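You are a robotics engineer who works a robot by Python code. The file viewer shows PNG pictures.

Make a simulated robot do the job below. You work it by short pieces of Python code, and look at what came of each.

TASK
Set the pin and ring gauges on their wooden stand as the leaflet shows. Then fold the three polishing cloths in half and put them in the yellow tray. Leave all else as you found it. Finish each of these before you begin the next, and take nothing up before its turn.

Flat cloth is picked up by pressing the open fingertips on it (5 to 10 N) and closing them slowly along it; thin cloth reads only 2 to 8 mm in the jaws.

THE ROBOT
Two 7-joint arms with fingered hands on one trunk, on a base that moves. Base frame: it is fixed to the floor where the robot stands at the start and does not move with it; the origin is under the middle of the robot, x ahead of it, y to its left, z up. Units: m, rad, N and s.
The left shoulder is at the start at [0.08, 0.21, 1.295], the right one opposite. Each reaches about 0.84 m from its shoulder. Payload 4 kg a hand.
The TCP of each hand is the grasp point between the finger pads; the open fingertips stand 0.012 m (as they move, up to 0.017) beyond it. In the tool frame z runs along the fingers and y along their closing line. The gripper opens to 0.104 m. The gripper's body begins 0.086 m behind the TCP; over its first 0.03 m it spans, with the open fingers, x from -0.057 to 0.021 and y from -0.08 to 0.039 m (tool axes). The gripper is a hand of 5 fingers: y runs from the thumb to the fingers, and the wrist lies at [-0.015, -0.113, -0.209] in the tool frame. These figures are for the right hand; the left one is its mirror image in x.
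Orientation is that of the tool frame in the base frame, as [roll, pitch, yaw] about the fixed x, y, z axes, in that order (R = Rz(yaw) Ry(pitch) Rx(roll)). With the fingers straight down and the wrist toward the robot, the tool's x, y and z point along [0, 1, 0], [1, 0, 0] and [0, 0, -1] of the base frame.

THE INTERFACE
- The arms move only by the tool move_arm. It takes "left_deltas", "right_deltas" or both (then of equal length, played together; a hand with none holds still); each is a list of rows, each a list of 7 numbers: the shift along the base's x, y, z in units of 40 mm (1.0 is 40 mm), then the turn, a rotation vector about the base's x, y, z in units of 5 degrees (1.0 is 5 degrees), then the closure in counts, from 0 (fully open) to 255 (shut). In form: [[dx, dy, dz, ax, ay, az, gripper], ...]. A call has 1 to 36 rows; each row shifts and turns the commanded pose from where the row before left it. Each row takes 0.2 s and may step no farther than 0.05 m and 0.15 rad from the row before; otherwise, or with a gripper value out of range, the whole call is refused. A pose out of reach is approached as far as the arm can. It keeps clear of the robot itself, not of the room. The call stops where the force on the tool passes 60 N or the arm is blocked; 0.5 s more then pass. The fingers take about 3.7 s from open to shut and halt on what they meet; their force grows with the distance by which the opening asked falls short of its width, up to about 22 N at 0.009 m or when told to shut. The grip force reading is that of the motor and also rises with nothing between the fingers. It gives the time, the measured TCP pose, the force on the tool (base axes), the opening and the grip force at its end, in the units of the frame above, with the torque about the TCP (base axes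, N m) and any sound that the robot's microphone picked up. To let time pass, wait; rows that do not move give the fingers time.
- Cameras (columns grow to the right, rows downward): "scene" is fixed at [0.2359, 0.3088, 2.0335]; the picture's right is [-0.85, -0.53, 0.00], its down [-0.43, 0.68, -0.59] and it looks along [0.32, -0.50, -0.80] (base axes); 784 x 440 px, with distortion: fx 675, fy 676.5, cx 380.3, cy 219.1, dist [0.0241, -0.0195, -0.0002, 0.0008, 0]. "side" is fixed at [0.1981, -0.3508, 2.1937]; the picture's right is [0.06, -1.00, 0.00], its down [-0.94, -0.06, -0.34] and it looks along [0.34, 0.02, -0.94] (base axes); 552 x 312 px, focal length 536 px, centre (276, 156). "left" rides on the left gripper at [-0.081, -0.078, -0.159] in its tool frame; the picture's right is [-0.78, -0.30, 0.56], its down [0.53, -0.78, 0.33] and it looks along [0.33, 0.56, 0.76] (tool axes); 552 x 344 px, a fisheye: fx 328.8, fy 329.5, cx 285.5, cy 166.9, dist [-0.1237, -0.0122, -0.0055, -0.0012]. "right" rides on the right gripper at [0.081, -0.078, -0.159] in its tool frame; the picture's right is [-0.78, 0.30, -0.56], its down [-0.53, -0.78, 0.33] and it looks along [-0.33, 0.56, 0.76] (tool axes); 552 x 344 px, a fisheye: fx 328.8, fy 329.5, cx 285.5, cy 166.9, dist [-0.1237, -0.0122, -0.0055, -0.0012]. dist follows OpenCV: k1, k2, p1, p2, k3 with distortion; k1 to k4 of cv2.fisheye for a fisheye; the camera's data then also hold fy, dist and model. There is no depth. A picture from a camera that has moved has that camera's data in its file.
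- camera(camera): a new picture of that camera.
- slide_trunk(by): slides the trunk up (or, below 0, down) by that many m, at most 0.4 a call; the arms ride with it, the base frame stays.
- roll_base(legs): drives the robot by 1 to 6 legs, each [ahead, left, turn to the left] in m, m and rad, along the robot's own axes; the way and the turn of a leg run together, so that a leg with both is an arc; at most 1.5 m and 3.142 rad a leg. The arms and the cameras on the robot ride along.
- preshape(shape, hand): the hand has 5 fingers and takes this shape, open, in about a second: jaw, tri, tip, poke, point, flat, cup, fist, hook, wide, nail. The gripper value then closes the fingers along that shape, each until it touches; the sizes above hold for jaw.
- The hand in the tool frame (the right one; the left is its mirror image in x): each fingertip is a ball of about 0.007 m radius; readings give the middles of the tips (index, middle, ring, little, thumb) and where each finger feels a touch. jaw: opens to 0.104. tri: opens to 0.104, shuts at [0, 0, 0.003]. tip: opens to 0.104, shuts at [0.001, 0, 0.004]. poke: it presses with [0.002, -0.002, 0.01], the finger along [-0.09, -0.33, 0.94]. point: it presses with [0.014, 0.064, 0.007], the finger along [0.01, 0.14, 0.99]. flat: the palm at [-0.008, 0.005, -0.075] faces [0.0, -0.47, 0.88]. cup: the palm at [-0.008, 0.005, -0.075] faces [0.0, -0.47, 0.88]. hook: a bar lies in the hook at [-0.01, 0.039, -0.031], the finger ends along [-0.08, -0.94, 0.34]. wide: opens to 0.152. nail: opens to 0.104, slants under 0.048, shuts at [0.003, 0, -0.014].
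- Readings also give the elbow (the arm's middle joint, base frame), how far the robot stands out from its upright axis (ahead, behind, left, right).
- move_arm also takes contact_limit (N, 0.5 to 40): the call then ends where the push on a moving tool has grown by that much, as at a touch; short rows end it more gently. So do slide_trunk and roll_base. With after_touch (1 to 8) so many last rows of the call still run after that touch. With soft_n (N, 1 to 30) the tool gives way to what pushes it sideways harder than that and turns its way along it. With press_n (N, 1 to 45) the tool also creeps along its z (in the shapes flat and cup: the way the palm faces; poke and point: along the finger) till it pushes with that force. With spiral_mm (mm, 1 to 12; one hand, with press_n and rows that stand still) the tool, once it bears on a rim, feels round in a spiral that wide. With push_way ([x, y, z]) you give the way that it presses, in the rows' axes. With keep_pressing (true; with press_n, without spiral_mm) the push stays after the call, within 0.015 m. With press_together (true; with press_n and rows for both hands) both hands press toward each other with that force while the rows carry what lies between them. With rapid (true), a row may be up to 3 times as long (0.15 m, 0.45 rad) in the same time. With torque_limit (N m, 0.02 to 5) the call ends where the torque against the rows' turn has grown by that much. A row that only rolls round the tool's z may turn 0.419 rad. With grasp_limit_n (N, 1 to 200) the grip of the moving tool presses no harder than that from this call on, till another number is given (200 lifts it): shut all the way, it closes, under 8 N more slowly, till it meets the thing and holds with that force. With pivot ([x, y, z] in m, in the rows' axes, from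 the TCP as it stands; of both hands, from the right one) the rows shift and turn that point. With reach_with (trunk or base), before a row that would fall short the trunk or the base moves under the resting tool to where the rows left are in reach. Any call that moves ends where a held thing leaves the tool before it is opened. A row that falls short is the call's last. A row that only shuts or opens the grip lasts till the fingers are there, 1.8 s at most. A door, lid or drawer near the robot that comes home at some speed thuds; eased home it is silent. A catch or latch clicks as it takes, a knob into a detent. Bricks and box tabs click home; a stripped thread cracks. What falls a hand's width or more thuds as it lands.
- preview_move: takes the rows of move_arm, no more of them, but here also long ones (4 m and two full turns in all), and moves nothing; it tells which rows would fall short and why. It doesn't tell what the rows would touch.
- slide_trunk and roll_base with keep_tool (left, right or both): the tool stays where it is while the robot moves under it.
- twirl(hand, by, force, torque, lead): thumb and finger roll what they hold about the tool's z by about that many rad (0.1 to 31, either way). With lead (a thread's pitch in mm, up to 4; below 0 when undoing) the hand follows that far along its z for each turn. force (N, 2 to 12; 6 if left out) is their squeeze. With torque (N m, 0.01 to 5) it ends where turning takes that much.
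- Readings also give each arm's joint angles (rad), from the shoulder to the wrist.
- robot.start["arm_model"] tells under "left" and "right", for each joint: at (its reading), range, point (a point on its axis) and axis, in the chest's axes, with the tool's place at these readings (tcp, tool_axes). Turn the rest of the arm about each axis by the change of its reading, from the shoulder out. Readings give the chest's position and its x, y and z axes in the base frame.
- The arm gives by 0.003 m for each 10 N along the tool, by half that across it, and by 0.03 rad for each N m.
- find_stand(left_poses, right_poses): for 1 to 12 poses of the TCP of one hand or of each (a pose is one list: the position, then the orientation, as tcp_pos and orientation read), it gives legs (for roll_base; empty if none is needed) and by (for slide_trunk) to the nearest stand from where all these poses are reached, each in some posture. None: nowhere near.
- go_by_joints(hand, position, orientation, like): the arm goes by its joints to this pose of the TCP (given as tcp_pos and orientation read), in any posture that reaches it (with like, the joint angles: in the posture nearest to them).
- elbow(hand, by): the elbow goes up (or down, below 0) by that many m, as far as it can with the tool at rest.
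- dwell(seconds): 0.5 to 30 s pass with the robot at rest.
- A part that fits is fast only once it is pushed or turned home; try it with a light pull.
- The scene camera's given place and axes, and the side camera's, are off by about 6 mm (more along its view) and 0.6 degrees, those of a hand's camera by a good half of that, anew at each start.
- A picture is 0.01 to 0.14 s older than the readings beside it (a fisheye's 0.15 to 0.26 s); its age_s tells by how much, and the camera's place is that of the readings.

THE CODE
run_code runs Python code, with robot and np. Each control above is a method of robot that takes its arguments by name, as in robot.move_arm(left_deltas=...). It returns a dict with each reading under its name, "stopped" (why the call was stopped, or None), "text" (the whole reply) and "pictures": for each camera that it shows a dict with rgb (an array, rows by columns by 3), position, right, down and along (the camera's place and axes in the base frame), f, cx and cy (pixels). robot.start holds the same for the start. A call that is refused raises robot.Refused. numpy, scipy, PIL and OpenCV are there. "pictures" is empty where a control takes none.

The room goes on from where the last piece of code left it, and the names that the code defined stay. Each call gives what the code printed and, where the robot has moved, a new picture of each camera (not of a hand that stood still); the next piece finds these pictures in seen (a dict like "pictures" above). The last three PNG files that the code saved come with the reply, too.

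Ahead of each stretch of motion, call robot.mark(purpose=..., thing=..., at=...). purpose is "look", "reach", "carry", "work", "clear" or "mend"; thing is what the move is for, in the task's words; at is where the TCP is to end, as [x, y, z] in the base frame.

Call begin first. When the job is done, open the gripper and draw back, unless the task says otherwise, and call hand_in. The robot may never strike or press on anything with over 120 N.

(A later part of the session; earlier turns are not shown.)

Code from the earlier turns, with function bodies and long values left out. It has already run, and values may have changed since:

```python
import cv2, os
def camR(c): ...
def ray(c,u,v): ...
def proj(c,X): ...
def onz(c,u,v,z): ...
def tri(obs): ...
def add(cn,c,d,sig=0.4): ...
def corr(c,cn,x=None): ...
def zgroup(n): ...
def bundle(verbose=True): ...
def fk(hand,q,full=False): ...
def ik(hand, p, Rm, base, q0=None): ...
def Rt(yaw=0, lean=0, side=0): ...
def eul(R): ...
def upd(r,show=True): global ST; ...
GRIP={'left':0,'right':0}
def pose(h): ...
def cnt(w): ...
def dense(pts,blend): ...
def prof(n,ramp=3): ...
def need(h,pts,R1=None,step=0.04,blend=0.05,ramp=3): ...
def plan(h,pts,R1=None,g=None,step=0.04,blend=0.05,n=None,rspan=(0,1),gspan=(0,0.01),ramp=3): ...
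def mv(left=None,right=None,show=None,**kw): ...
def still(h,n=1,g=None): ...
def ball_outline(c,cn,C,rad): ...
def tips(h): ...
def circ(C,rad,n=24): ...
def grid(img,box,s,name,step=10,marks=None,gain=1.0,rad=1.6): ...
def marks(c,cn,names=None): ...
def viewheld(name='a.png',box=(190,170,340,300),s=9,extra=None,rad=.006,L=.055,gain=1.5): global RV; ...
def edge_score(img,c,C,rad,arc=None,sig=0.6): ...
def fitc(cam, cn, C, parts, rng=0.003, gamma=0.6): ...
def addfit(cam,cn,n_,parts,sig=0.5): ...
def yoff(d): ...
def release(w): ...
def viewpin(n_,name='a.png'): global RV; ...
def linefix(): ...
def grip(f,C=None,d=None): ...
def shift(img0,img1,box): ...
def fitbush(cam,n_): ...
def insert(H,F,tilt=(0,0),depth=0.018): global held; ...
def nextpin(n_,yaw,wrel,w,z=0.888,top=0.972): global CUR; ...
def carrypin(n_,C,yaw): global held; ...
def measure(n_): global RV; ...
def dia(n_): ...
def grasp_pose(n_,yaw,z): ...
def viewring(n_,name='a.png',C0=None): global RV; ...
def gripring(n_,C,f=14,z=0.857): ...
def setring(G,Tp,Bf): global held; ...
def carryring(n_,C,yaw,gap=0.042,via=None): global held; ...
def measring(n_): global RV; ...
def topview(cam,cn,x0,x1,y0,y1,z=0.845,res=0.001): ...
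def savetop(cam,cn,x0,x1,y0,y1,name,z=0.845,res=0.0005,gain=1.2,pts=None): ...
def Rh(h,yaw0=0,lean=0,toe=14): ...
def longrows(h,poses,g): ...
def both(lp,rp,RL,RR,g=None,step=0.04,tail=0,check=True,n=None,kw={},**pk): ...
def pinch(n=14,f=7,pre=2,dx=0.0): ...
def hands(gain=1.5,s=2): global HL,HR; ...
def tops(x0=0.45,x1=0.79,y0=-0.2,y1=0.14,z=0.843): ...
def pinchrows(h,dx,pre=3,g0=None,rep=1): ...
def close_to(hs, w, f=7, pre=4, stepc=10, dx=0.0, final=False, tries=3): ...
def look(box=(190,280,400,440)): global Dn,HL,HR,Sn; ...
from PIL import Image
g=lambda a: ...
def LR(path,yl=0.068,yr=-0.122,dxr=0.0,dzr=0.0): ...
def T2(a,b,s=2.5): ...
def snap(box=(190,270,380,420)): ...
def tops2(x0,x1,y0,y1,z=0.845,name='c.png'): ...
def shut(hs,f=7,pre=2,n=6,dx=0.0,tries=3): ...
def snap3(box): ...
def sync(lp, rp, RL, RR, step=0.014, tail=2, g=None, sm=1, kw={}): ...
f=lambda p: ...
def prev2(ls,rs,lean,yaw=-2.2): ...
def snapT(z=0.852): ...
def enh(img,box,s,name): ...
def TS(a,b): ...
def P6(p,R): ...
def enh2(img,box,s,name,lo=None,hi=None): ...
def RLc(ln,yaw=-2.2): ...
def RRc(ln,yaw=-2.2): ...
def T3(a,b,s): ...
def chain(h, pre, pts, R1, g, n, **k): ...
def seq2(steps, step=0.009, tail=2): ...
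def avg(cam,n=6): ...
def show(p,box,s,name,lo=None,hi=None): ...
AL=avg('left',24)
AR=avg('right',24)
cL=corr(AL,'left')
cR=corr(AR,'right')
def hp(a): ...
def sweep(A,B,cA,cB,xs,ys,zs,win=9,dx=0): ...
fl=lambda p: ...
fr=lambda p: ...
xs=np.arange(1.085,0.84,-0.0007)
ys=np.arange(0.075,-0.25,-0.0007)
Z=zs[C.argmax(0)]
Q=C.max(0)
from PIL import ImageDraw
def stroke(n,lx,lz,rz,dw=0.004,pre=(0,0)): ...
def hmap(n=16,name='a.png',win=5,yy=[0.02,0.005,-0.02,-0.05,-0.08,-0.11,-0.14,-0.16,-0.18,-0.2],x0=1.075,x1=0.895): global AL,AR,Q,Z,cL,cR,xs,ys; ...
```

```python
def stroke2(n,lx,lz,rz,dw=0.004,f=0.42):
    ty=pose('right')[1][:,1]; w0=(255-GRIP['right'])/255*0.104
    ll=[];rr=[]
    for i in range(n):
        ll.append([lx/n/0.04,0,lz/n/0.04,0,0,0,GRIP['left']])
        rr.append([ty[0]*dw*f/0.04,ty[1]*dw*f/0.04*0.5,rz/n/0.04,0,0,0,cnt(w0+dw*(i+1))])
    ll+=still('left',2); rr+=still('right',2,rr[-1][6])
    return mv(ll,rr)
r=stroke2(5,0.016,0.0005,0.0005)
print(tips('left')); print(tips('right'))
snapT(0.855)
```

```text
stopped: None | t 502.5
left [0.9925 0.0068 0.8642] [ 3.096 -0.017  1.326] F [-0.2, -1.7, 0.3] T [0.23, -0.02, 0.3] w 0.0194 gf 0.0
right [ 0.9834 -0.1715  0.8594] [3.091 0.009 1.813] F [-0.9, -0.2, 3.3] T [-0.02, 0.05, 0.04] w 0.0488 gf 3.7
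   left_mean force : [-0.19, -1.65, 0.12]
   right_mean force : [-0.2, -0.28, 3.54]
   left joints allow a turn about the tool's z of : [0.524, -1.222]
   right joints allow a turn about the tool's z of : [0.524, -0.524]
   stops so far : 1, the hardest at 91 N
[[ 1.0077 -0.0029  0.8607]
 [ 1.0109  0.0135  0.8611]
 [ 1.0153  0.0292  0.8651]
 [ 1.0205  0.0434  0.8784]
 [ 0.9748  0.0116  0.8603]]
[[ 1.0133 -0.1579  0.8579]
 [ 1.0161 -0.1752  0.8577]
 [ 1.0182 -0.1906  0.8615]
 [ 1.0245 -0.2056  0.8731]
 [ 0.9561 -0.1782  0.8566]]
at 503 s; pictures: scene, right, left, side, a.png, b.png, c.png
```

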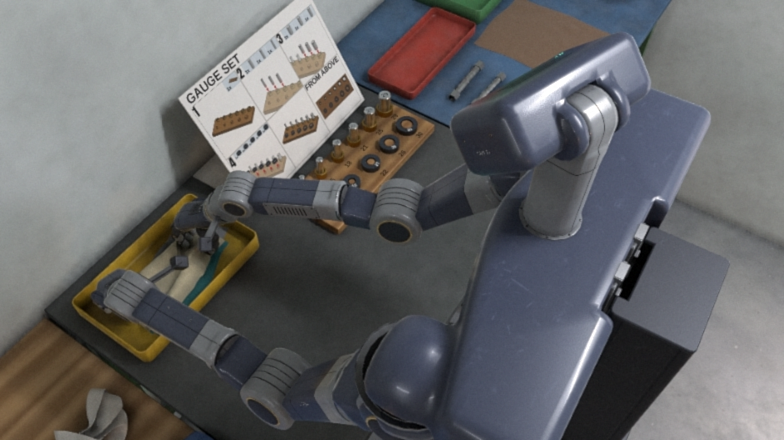

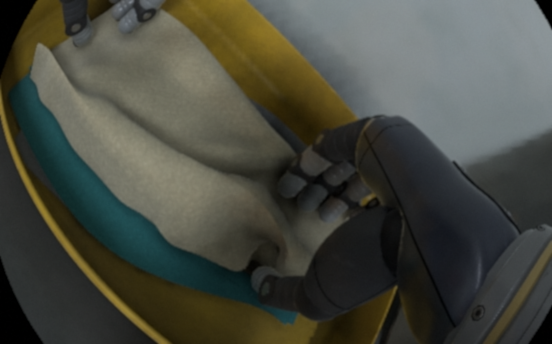

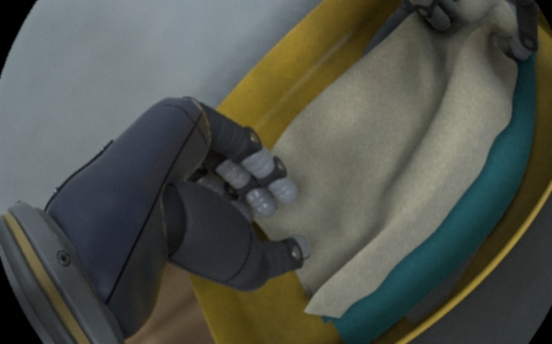

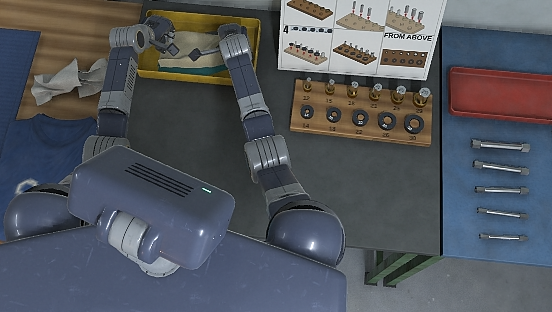

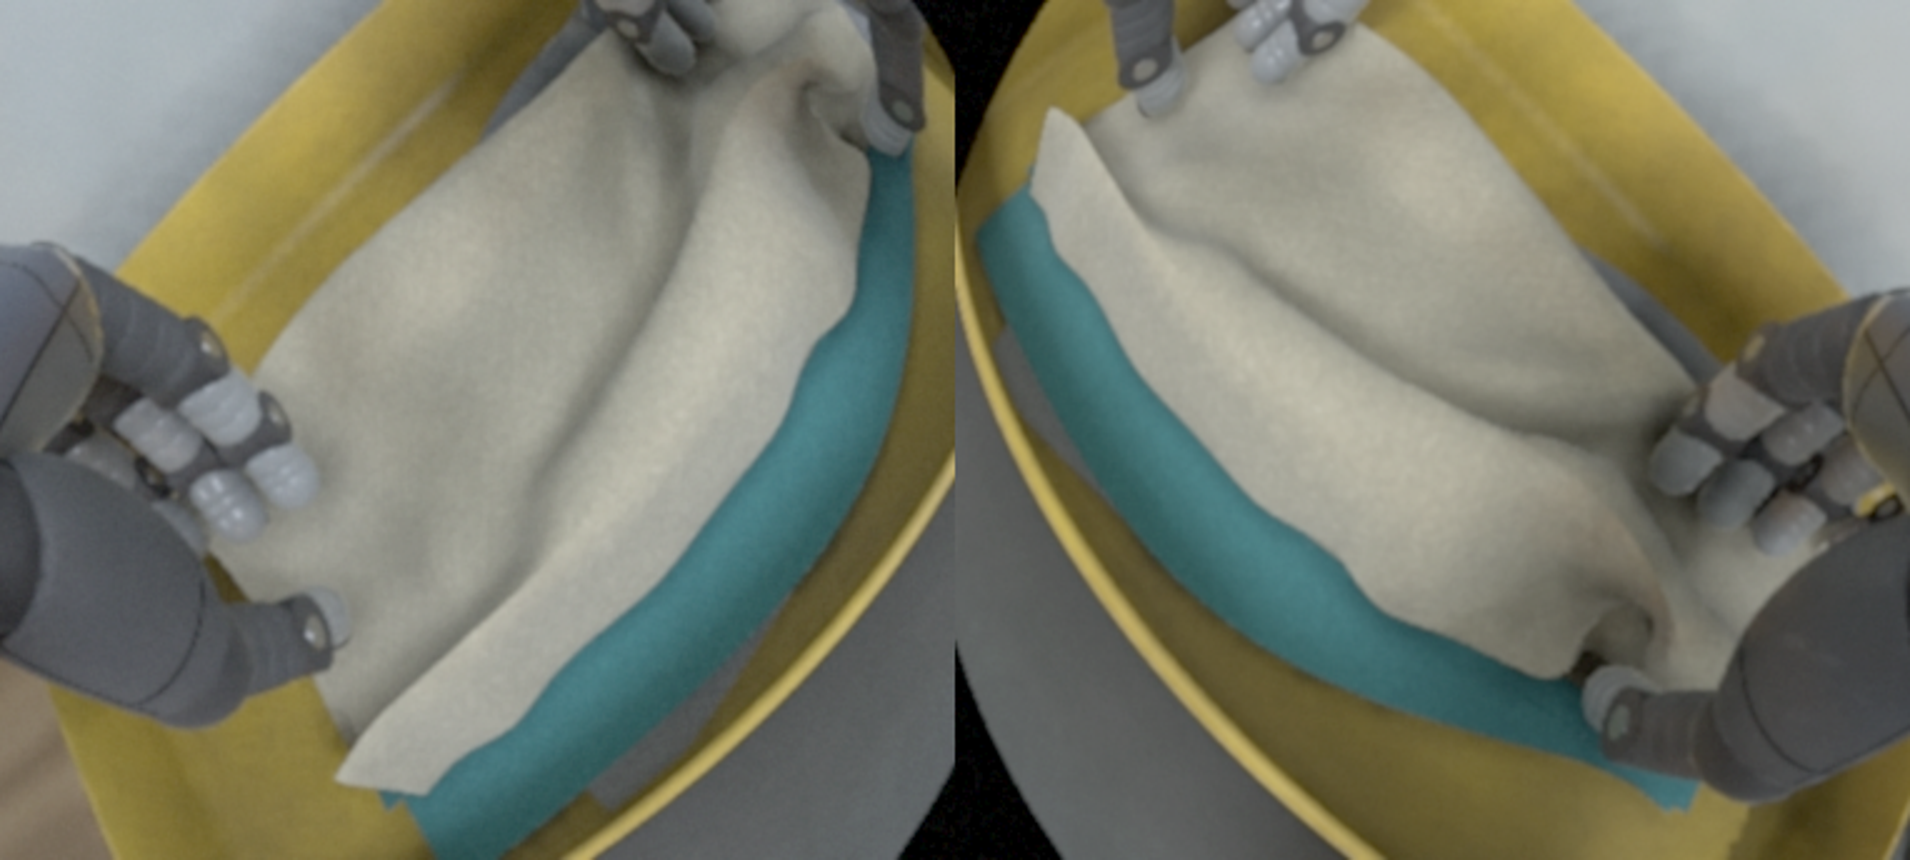

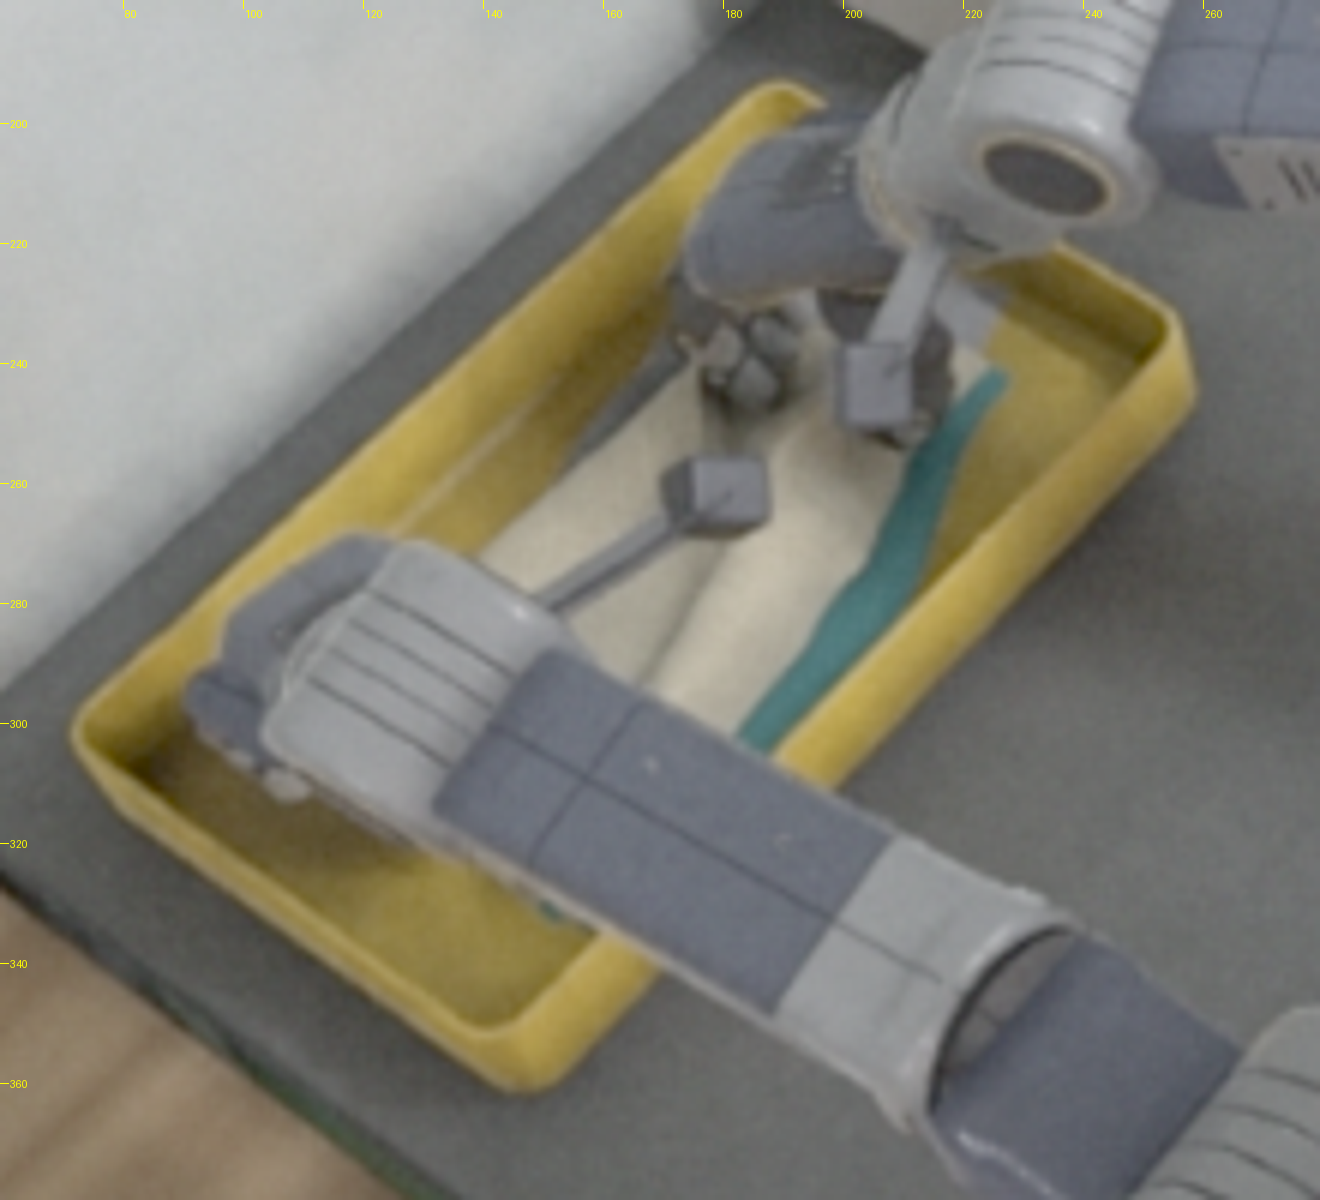

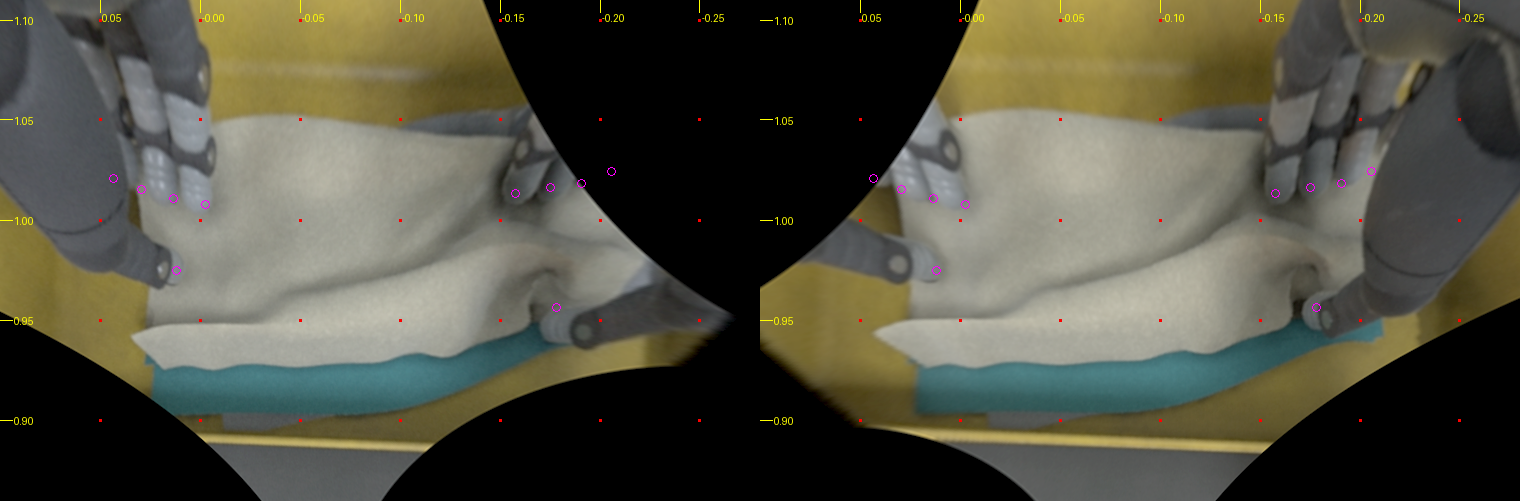

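```python
AL=avg('left',12); AR=avg('right',12); AS=avg('scene',12); cL=corr(AL,'left'); cR=corr(AR,'right')
show(AL,(250,0,552,344),4,'a.png',lo=20); show(AR,(0,0,350,344),4,'b.png',lo=20); show(AS,(120,205,250,345),8,'c.png',lo=30)
for n,a,b in [('crestL',(337,778),(1053,107)),('cornerL',(428,794),(1030,185)),('notch',(820,343),(1340,560)),('n2',(868,155),(1575,675)),('n3',(555,675),(1095,295))]:
    print(n,TS(a,b))
```

```text
crestL (array([0.9362, 0.0239, 0.8742]), array([1.76, 1.43]))
cornerL (array([0.9251, 0.0156, 0.8596]), array([1.88, 1.54]))
notch (array([ 0.9348, -0.1117,  0.8519]), array([2.13, 2.19]))
n2 (array([ 0.9509, -0.1677,  0.8535]), array([3.59, 3.94]))
n3 (array([ 0.9345, -0.0161,  0.8342]), array([2.12, 1.87]))
at 503 s; pictures: a.png, b.png, c.png
```

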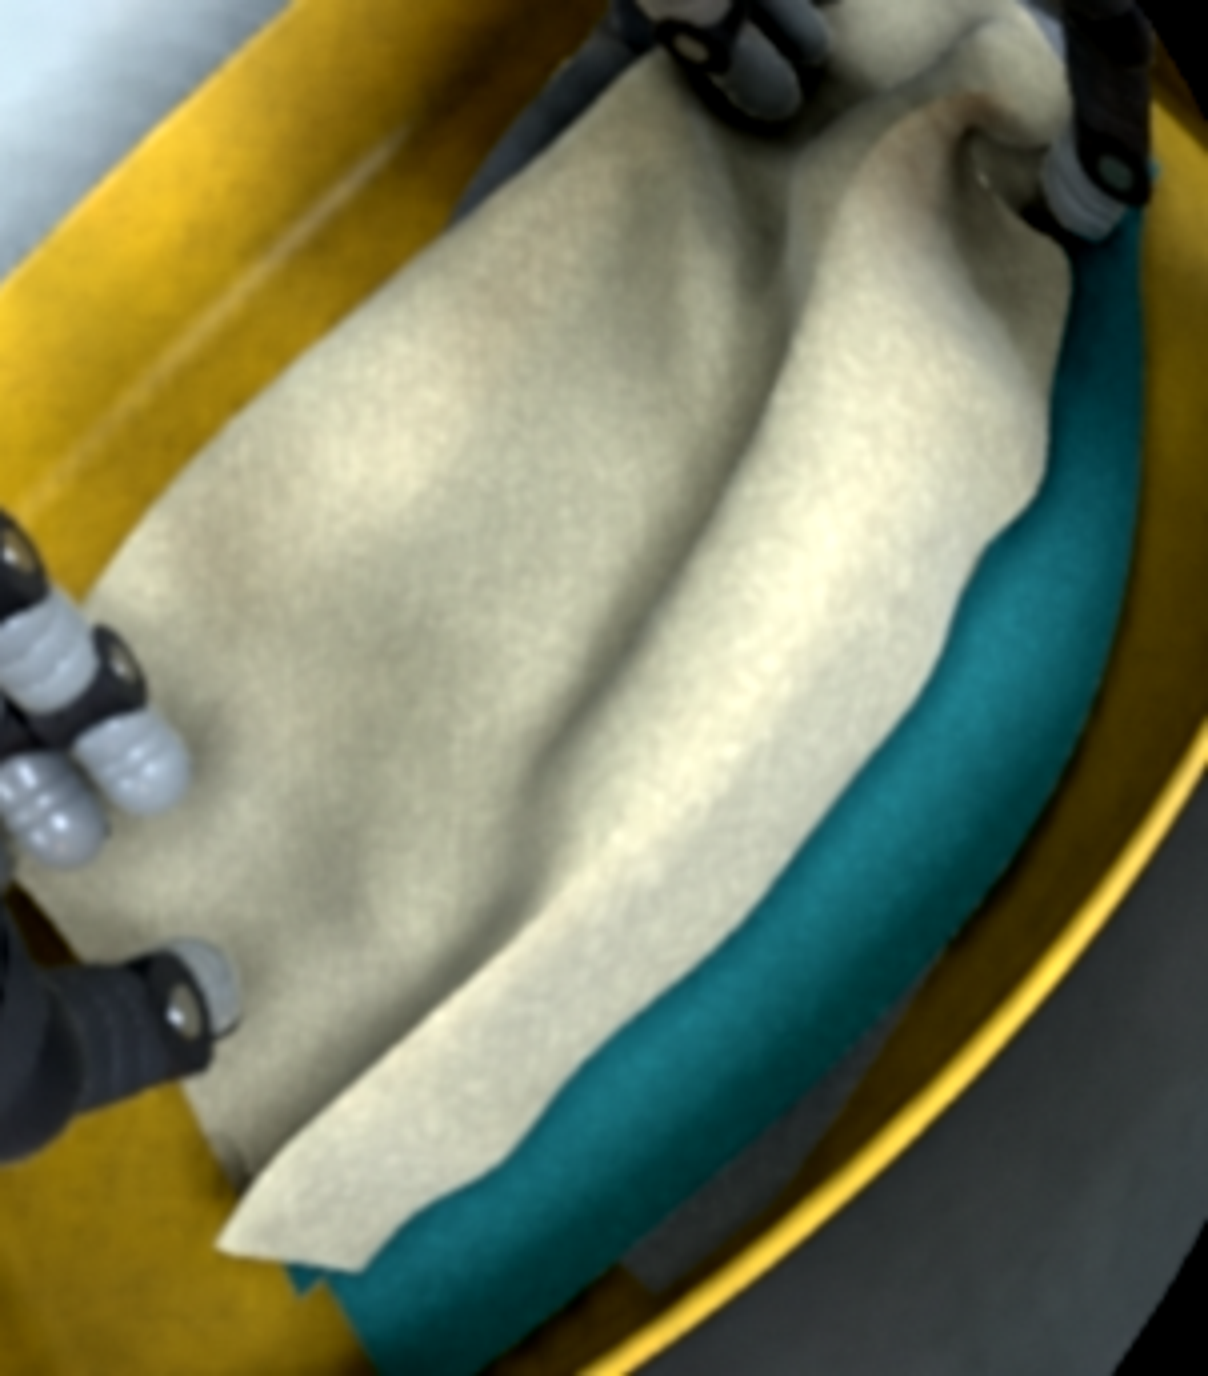

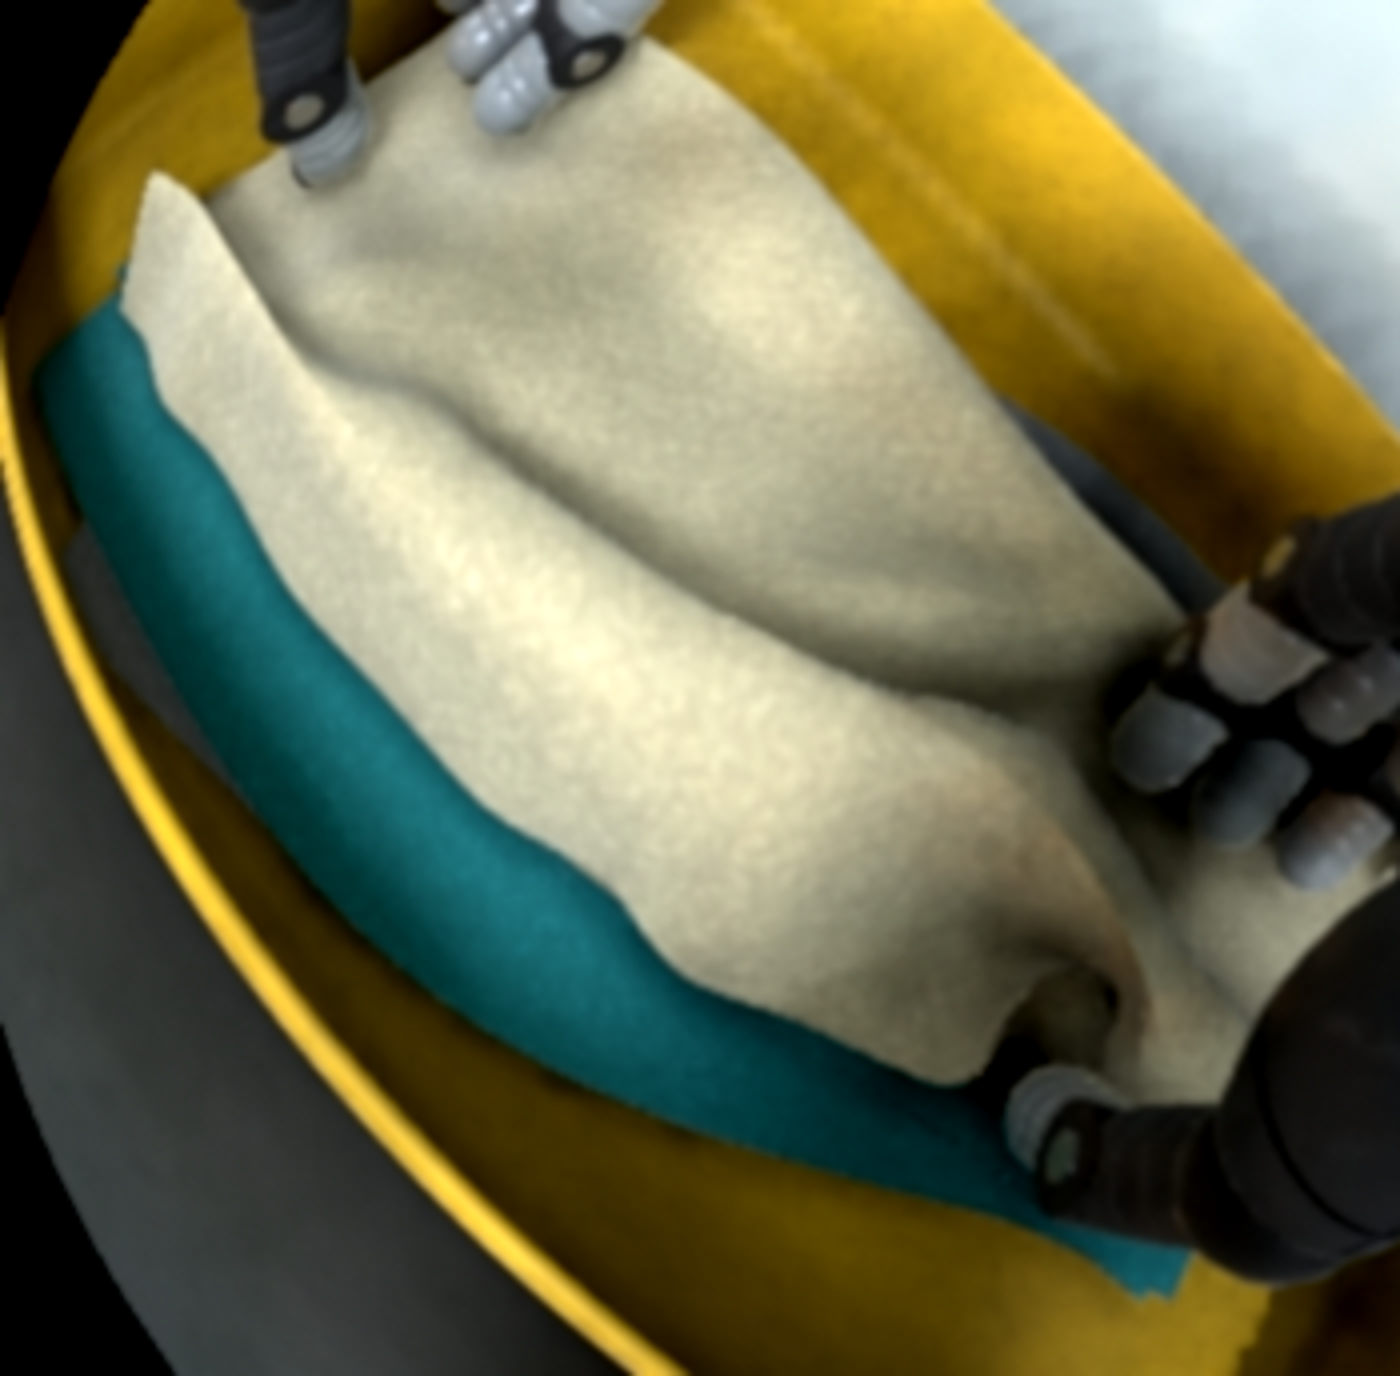

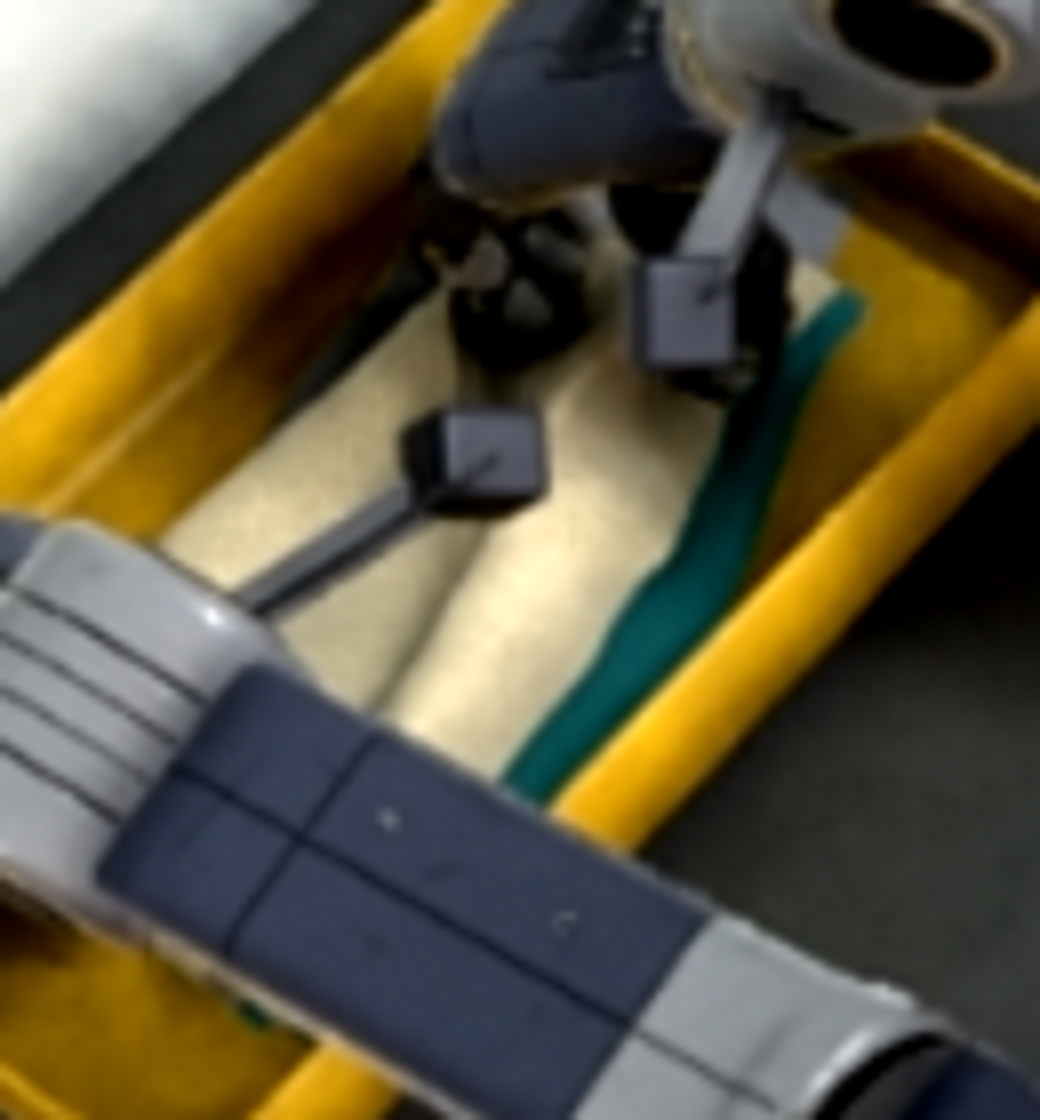

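```python
robot.mark(purpose='work',thing='cream polishing cloth, smooth the top layer toward the fold',at=[1.011,0.007,0.866])
n=5
rows=[[0.018/n/0.04,0,0.0012/n/0.04,0,-5/5/n,0,GRIP['left']] for _ in range(n)]+still('left',2)
t=robot.preview_move(left_deltas=rows)['text']; print(t)
if t.startswith('every row'):
    r=mv(left=rows); print(tips('left')); snapT(0.855)
```

```text
every row is in reach
left fingertips at the last pose, as now bent (base frame): [[1.027, -0.003, 0.863], [1.03, 0.014, 0.864], [1.034, 0.03, 0.869], [1.038, 0.044, 0.881], [0.994, 0.011, 0.86]]
stopped: None | t 504.6
left [1.0105 0.0067 0.8657] [ 3.014 -0.036  1.328] F [-0.1, -1.6, -0.2] T [0.02, -0.17, 0.25] w 0.0194 gf 0.0
   left_mean force : [-0.06, -1.5, -0.19]
   right_mean force : [-0.49, -0.26, 3.77]
   left joints allow a turn about the tool's z of : [0.524, -1.222]
   stops so far : 1, the hardest at 91 N
[[ 1.0259 -0.003   0.8635]
 [ 1.0291  0.0134  0.8642]
 [ 1.0332  0.0291  0.8685]
 [ 1.0372  0.0433  0.8821]
 [ 0.9932  0.0115  0.8603]]
at 505 s; pictures: scene, right, left, side, a.png, b.png, c.png
```

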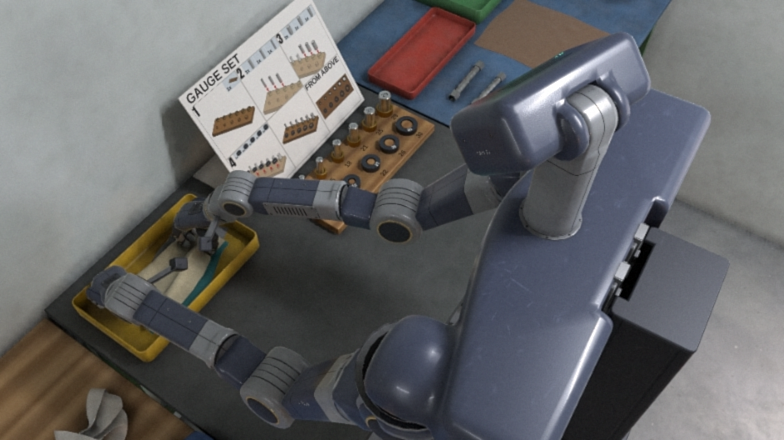

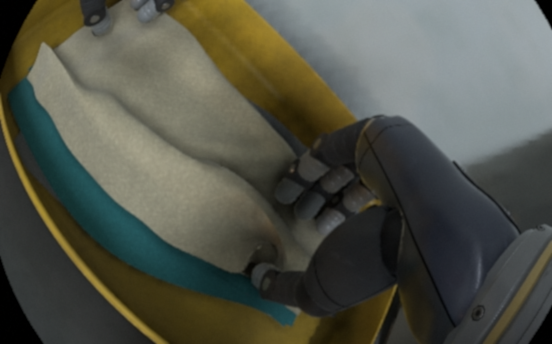

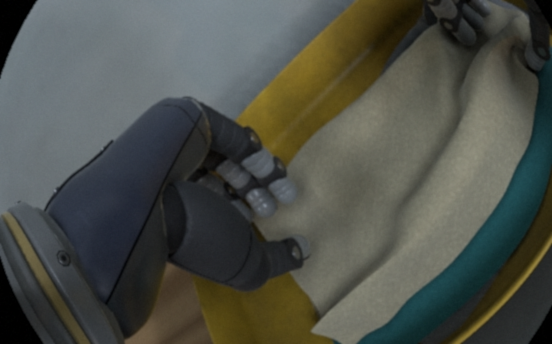

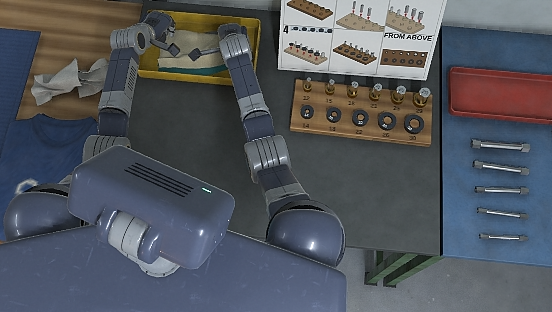

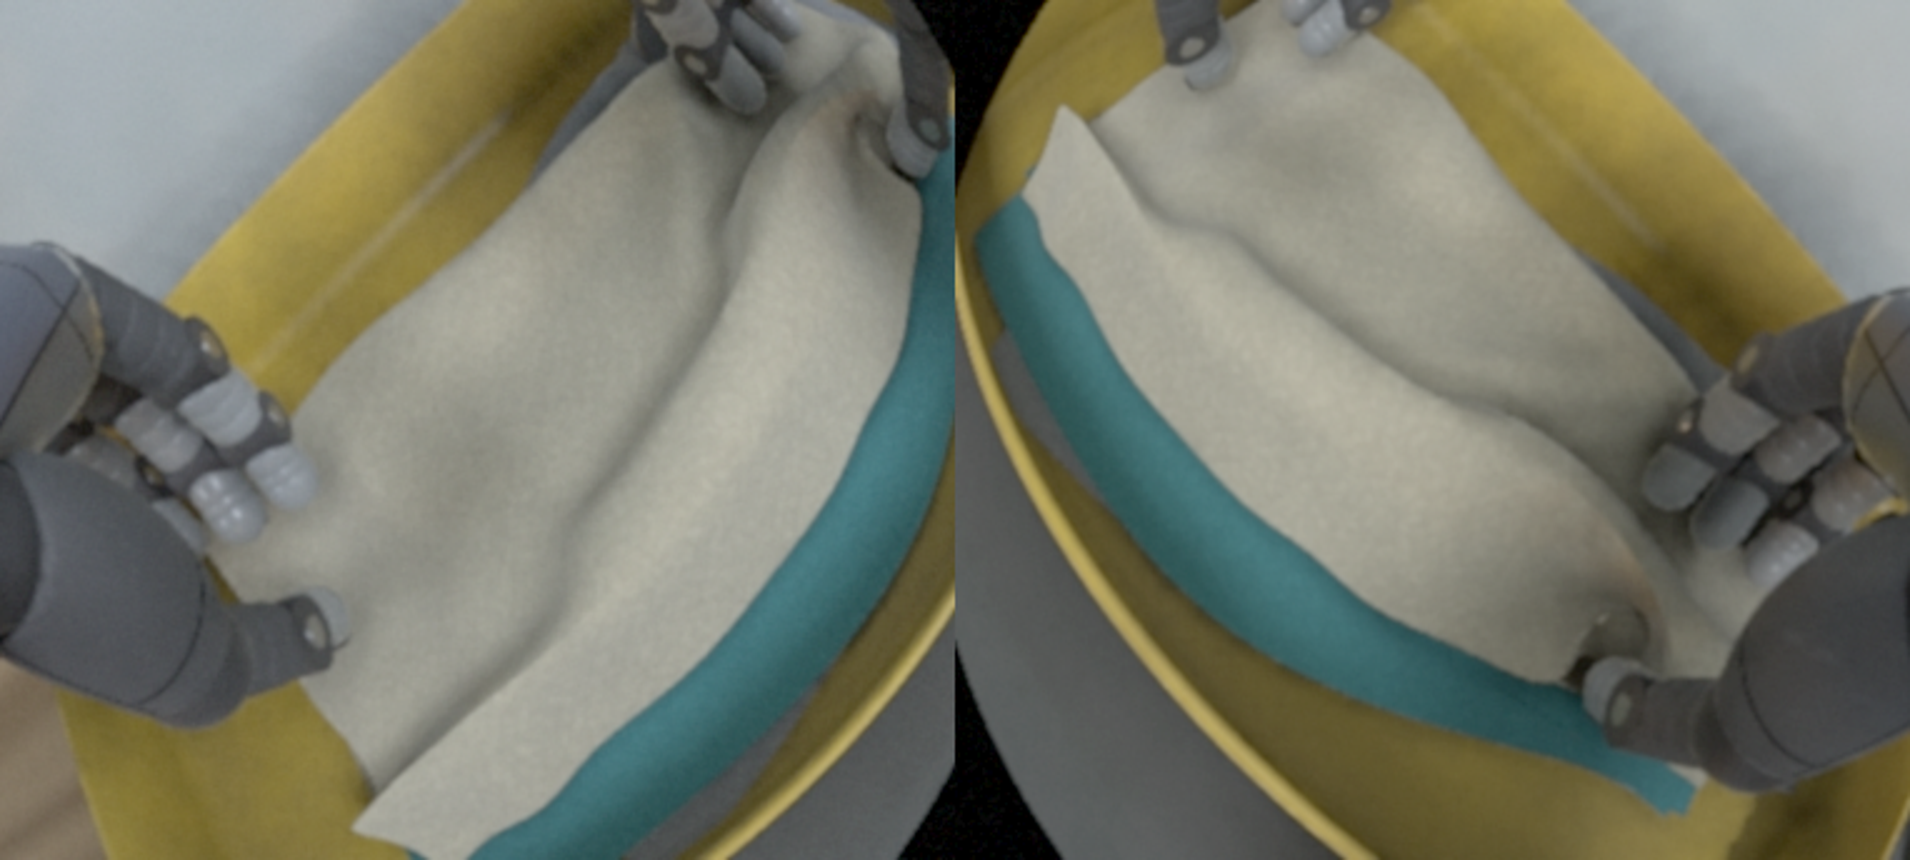

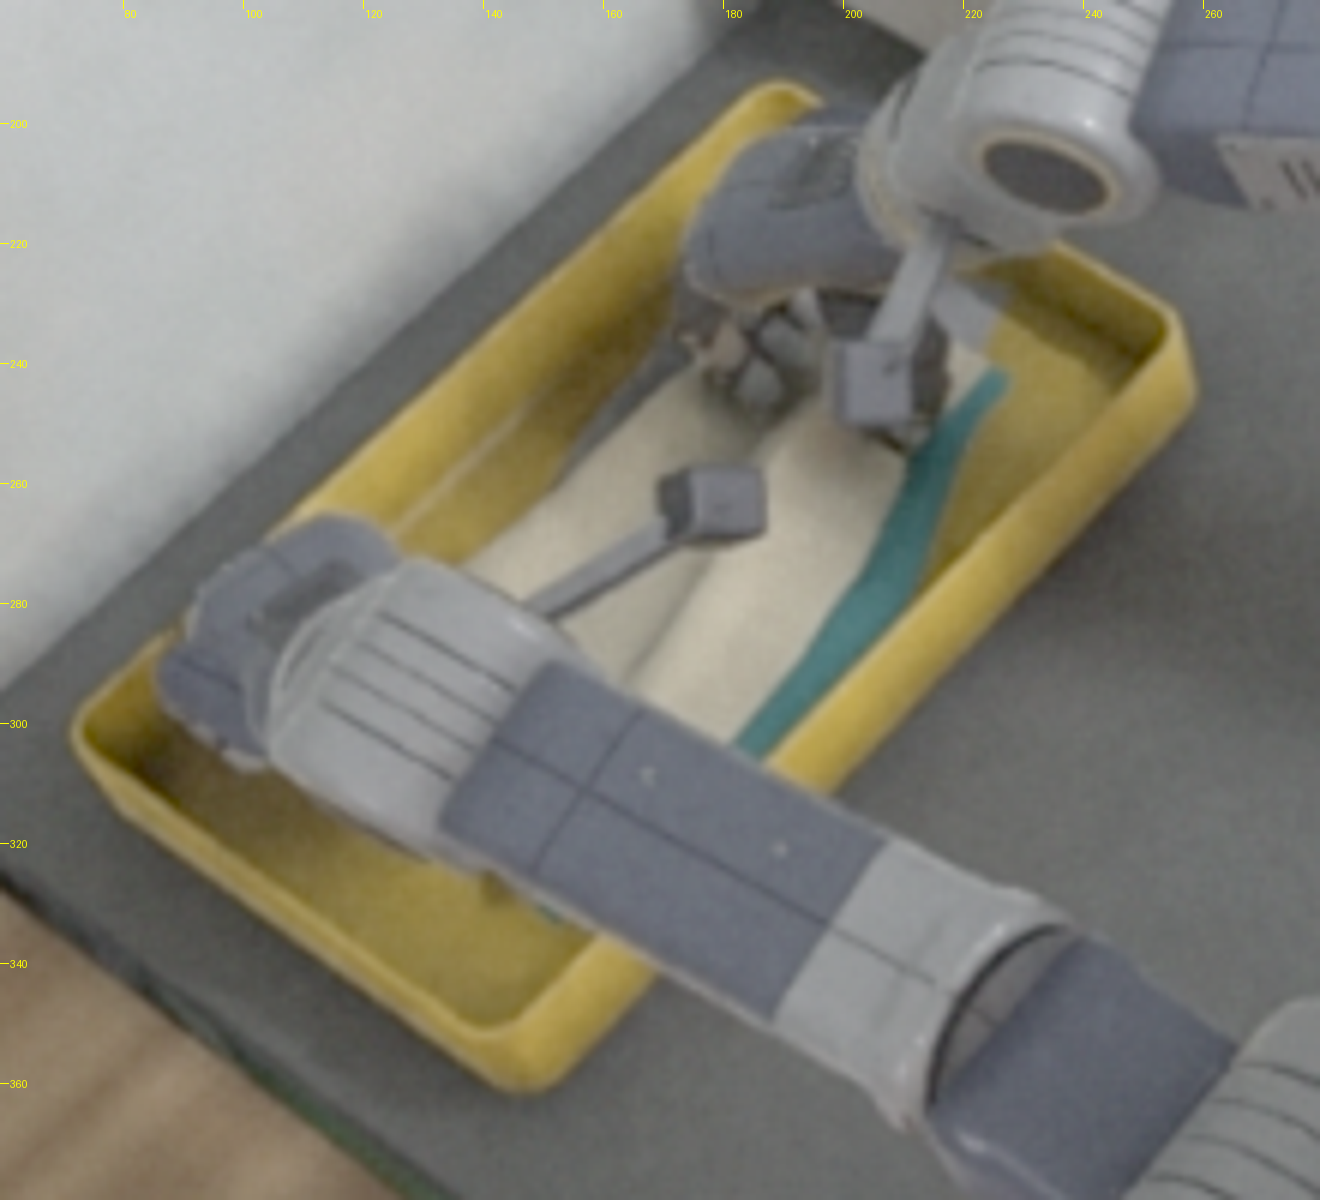

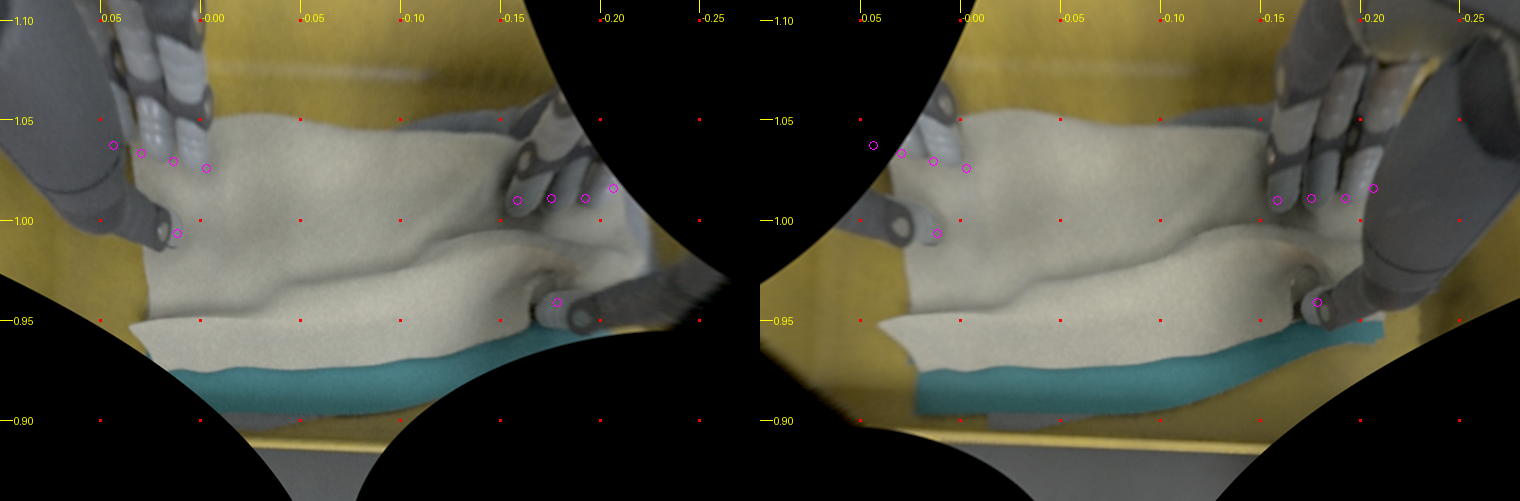

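```python
print(r['text']); print(GRIP); print(tips('right'))
```

```text
clock: 504.6
left_tcp_pos: [1.0105, 0.0067, 0.8657]
left_orientation: [3.014, -0.036, 1.328]
left_wrist_force: [-0.1, -1.6, -0.2]
left_mean force: [-0.06, -1.5, -0.19]
left_wrist_torque: [0.02, -0.17, 0.25]
left_gripper_width: 0.0194
left_grasp_force: 0.0
left_shape: jaw
left_fingertips: [[-0.0058, 0.0169, 0.0042], [0.0109, 0.0161, 0.004], [0.0273, 0.0167, 0.0003], [0.0425, 0.0189, -0.0126], [0.0003, -0.0185, 0.0031]]
left_joint angles: [0.072, 0.846, -0.093, 0.627, 0.302, -0.717, -0.386]
left_elbow: [0.573, 0.045, 1.072]
right_tcp_pos: [0.9839, -0.1715, 0.8601]
right_orientation: [3.088, 0.007, 1.813]
right_wrist_force: [-0.5, -0.1, 3.8]
right_mean force: [-0.49, -0.26, 3.77]
right_wrist_torque: [0.09, -0.03, 0.09]
right_gripper_width: 0.0385
right_grasp_force: 0.3
right_shape: jaw
right_fingertips: [[0.0062, 0.028, 0.0044], [-0.0104, 0.0248, 0.0044], [-0.0273, 0.0209, 0.0007], [-0.0422, 0.0231, -0.0121], [-0.0008, -0.0263, 0.0026]]
right_joint angles: [-0.347, 0.955, 0.024, 0.449, -0.119, -0.705, 0.138]
right_elbow: [0.58, -0.312, 1.095]
left joints allow a turn about the tool's z of: [0.524, -1.222]
trunk travel left (down, up): [-0.66, 0.18]
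robot x, y, heading: [0.2823, -0.1809, -0.006]
stands out: [0.78, 0.27, 0.28, 0.29]
chest position: [0.2856, -0.1795, 1.2852]
chest axes: [[1.0, -0.005, -0.0032], [0.005, 1.0, -0.0006], [0.0032, 0.0006, 1.0]]
stops so far: 1, the hardest at 91 N
{'left': 208.41346153846155, 'right': 120.14423076923077}
[[ 1.0098 -0.1587  0.8572]
 [ 1.0107 -0.1756  0.8571]
 [ 1.0107 -0.193   0.8607]
 [ 1.0158 -0.207   0.8737]
 [ 0.9587 -0.1786  0.8561]]
at 505 s; pictures: none, as the robot has not moved
```

```python
gl,gr=GRIP['left'],GRIP['right']
ll=[[0.02,0,-0.052,0,0,0,gl]]+[[0.0034/0.04,0,0,0,0,0,gl] for _ in range(4)]
rr=[[0,0,0,0,0,0,gr] for _ in range(5)]
r=mv(ll,rr)
robot.mark(purpose='clear',thing='cream polishing cloth, lift off',at=[0.97,-0.171,0.94])
lp=[[1.025,0.007,0.885],[0.975,0.012,0.945]]; rp=[[0.984,-0.1715,0.885],[0.975,-0.172,0.945]]
r=sync(lp,rp,Rh('left',0,4),Rh('right',0,4),step=0.014,tail=2,g=130)
snapT(0.858)
```

```text
stopped: None | t 505.9
left [1.0253 0.0069 0.8631] [ 3.014 -0.035  1.327] F [-0.9, -1.3, 0.0] T [0.26, -0.13, 0.29] w 0.0194 gf 0.0
right [ 0.9838 -0.1716  0.8601] [3.089 0.007 1.813] F [-1.0, -0.5, 3.8] T [0.1, -0.04, 0.1] w 0.0374 gf 0.2
   left joints allow a turn about the tool's z of : [0.349, -1.047]
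   right joints allow a turn about the tool's z of : [0.524, -0.524]
   stops so far : 1, the hardest at 91 N
stopped: None | t 508.6
left [0.9751 0.0121 0.9452] [ 3.065 -0.021  1.33 ] F [-0.1, -1.0, -0.6] T [0.1, -0.1, -0.1] w 0.0494 gf 0.0
right [ 0.9748 -0.1719  0.9439] [3.068 0.019 1.812] F [1.5, 0.0, 0.2] T [0.2, 0.33, -0.01] w 0.0504 gf 0.0
   left_mean force : [0.01, -1.29, -1.02]
   right_mean force : [1.26, -0.11, 0.28]
   left joints allow a turn about the tool's z of : [1.047, -1.571]
   right joints allow a turn about the tool's z of : [1.047, -0.873]
   stops so far : 1, the hardest at 91 N
at 509 s; pictures: scene, right, left, side, a.png, b.png, c.png
```

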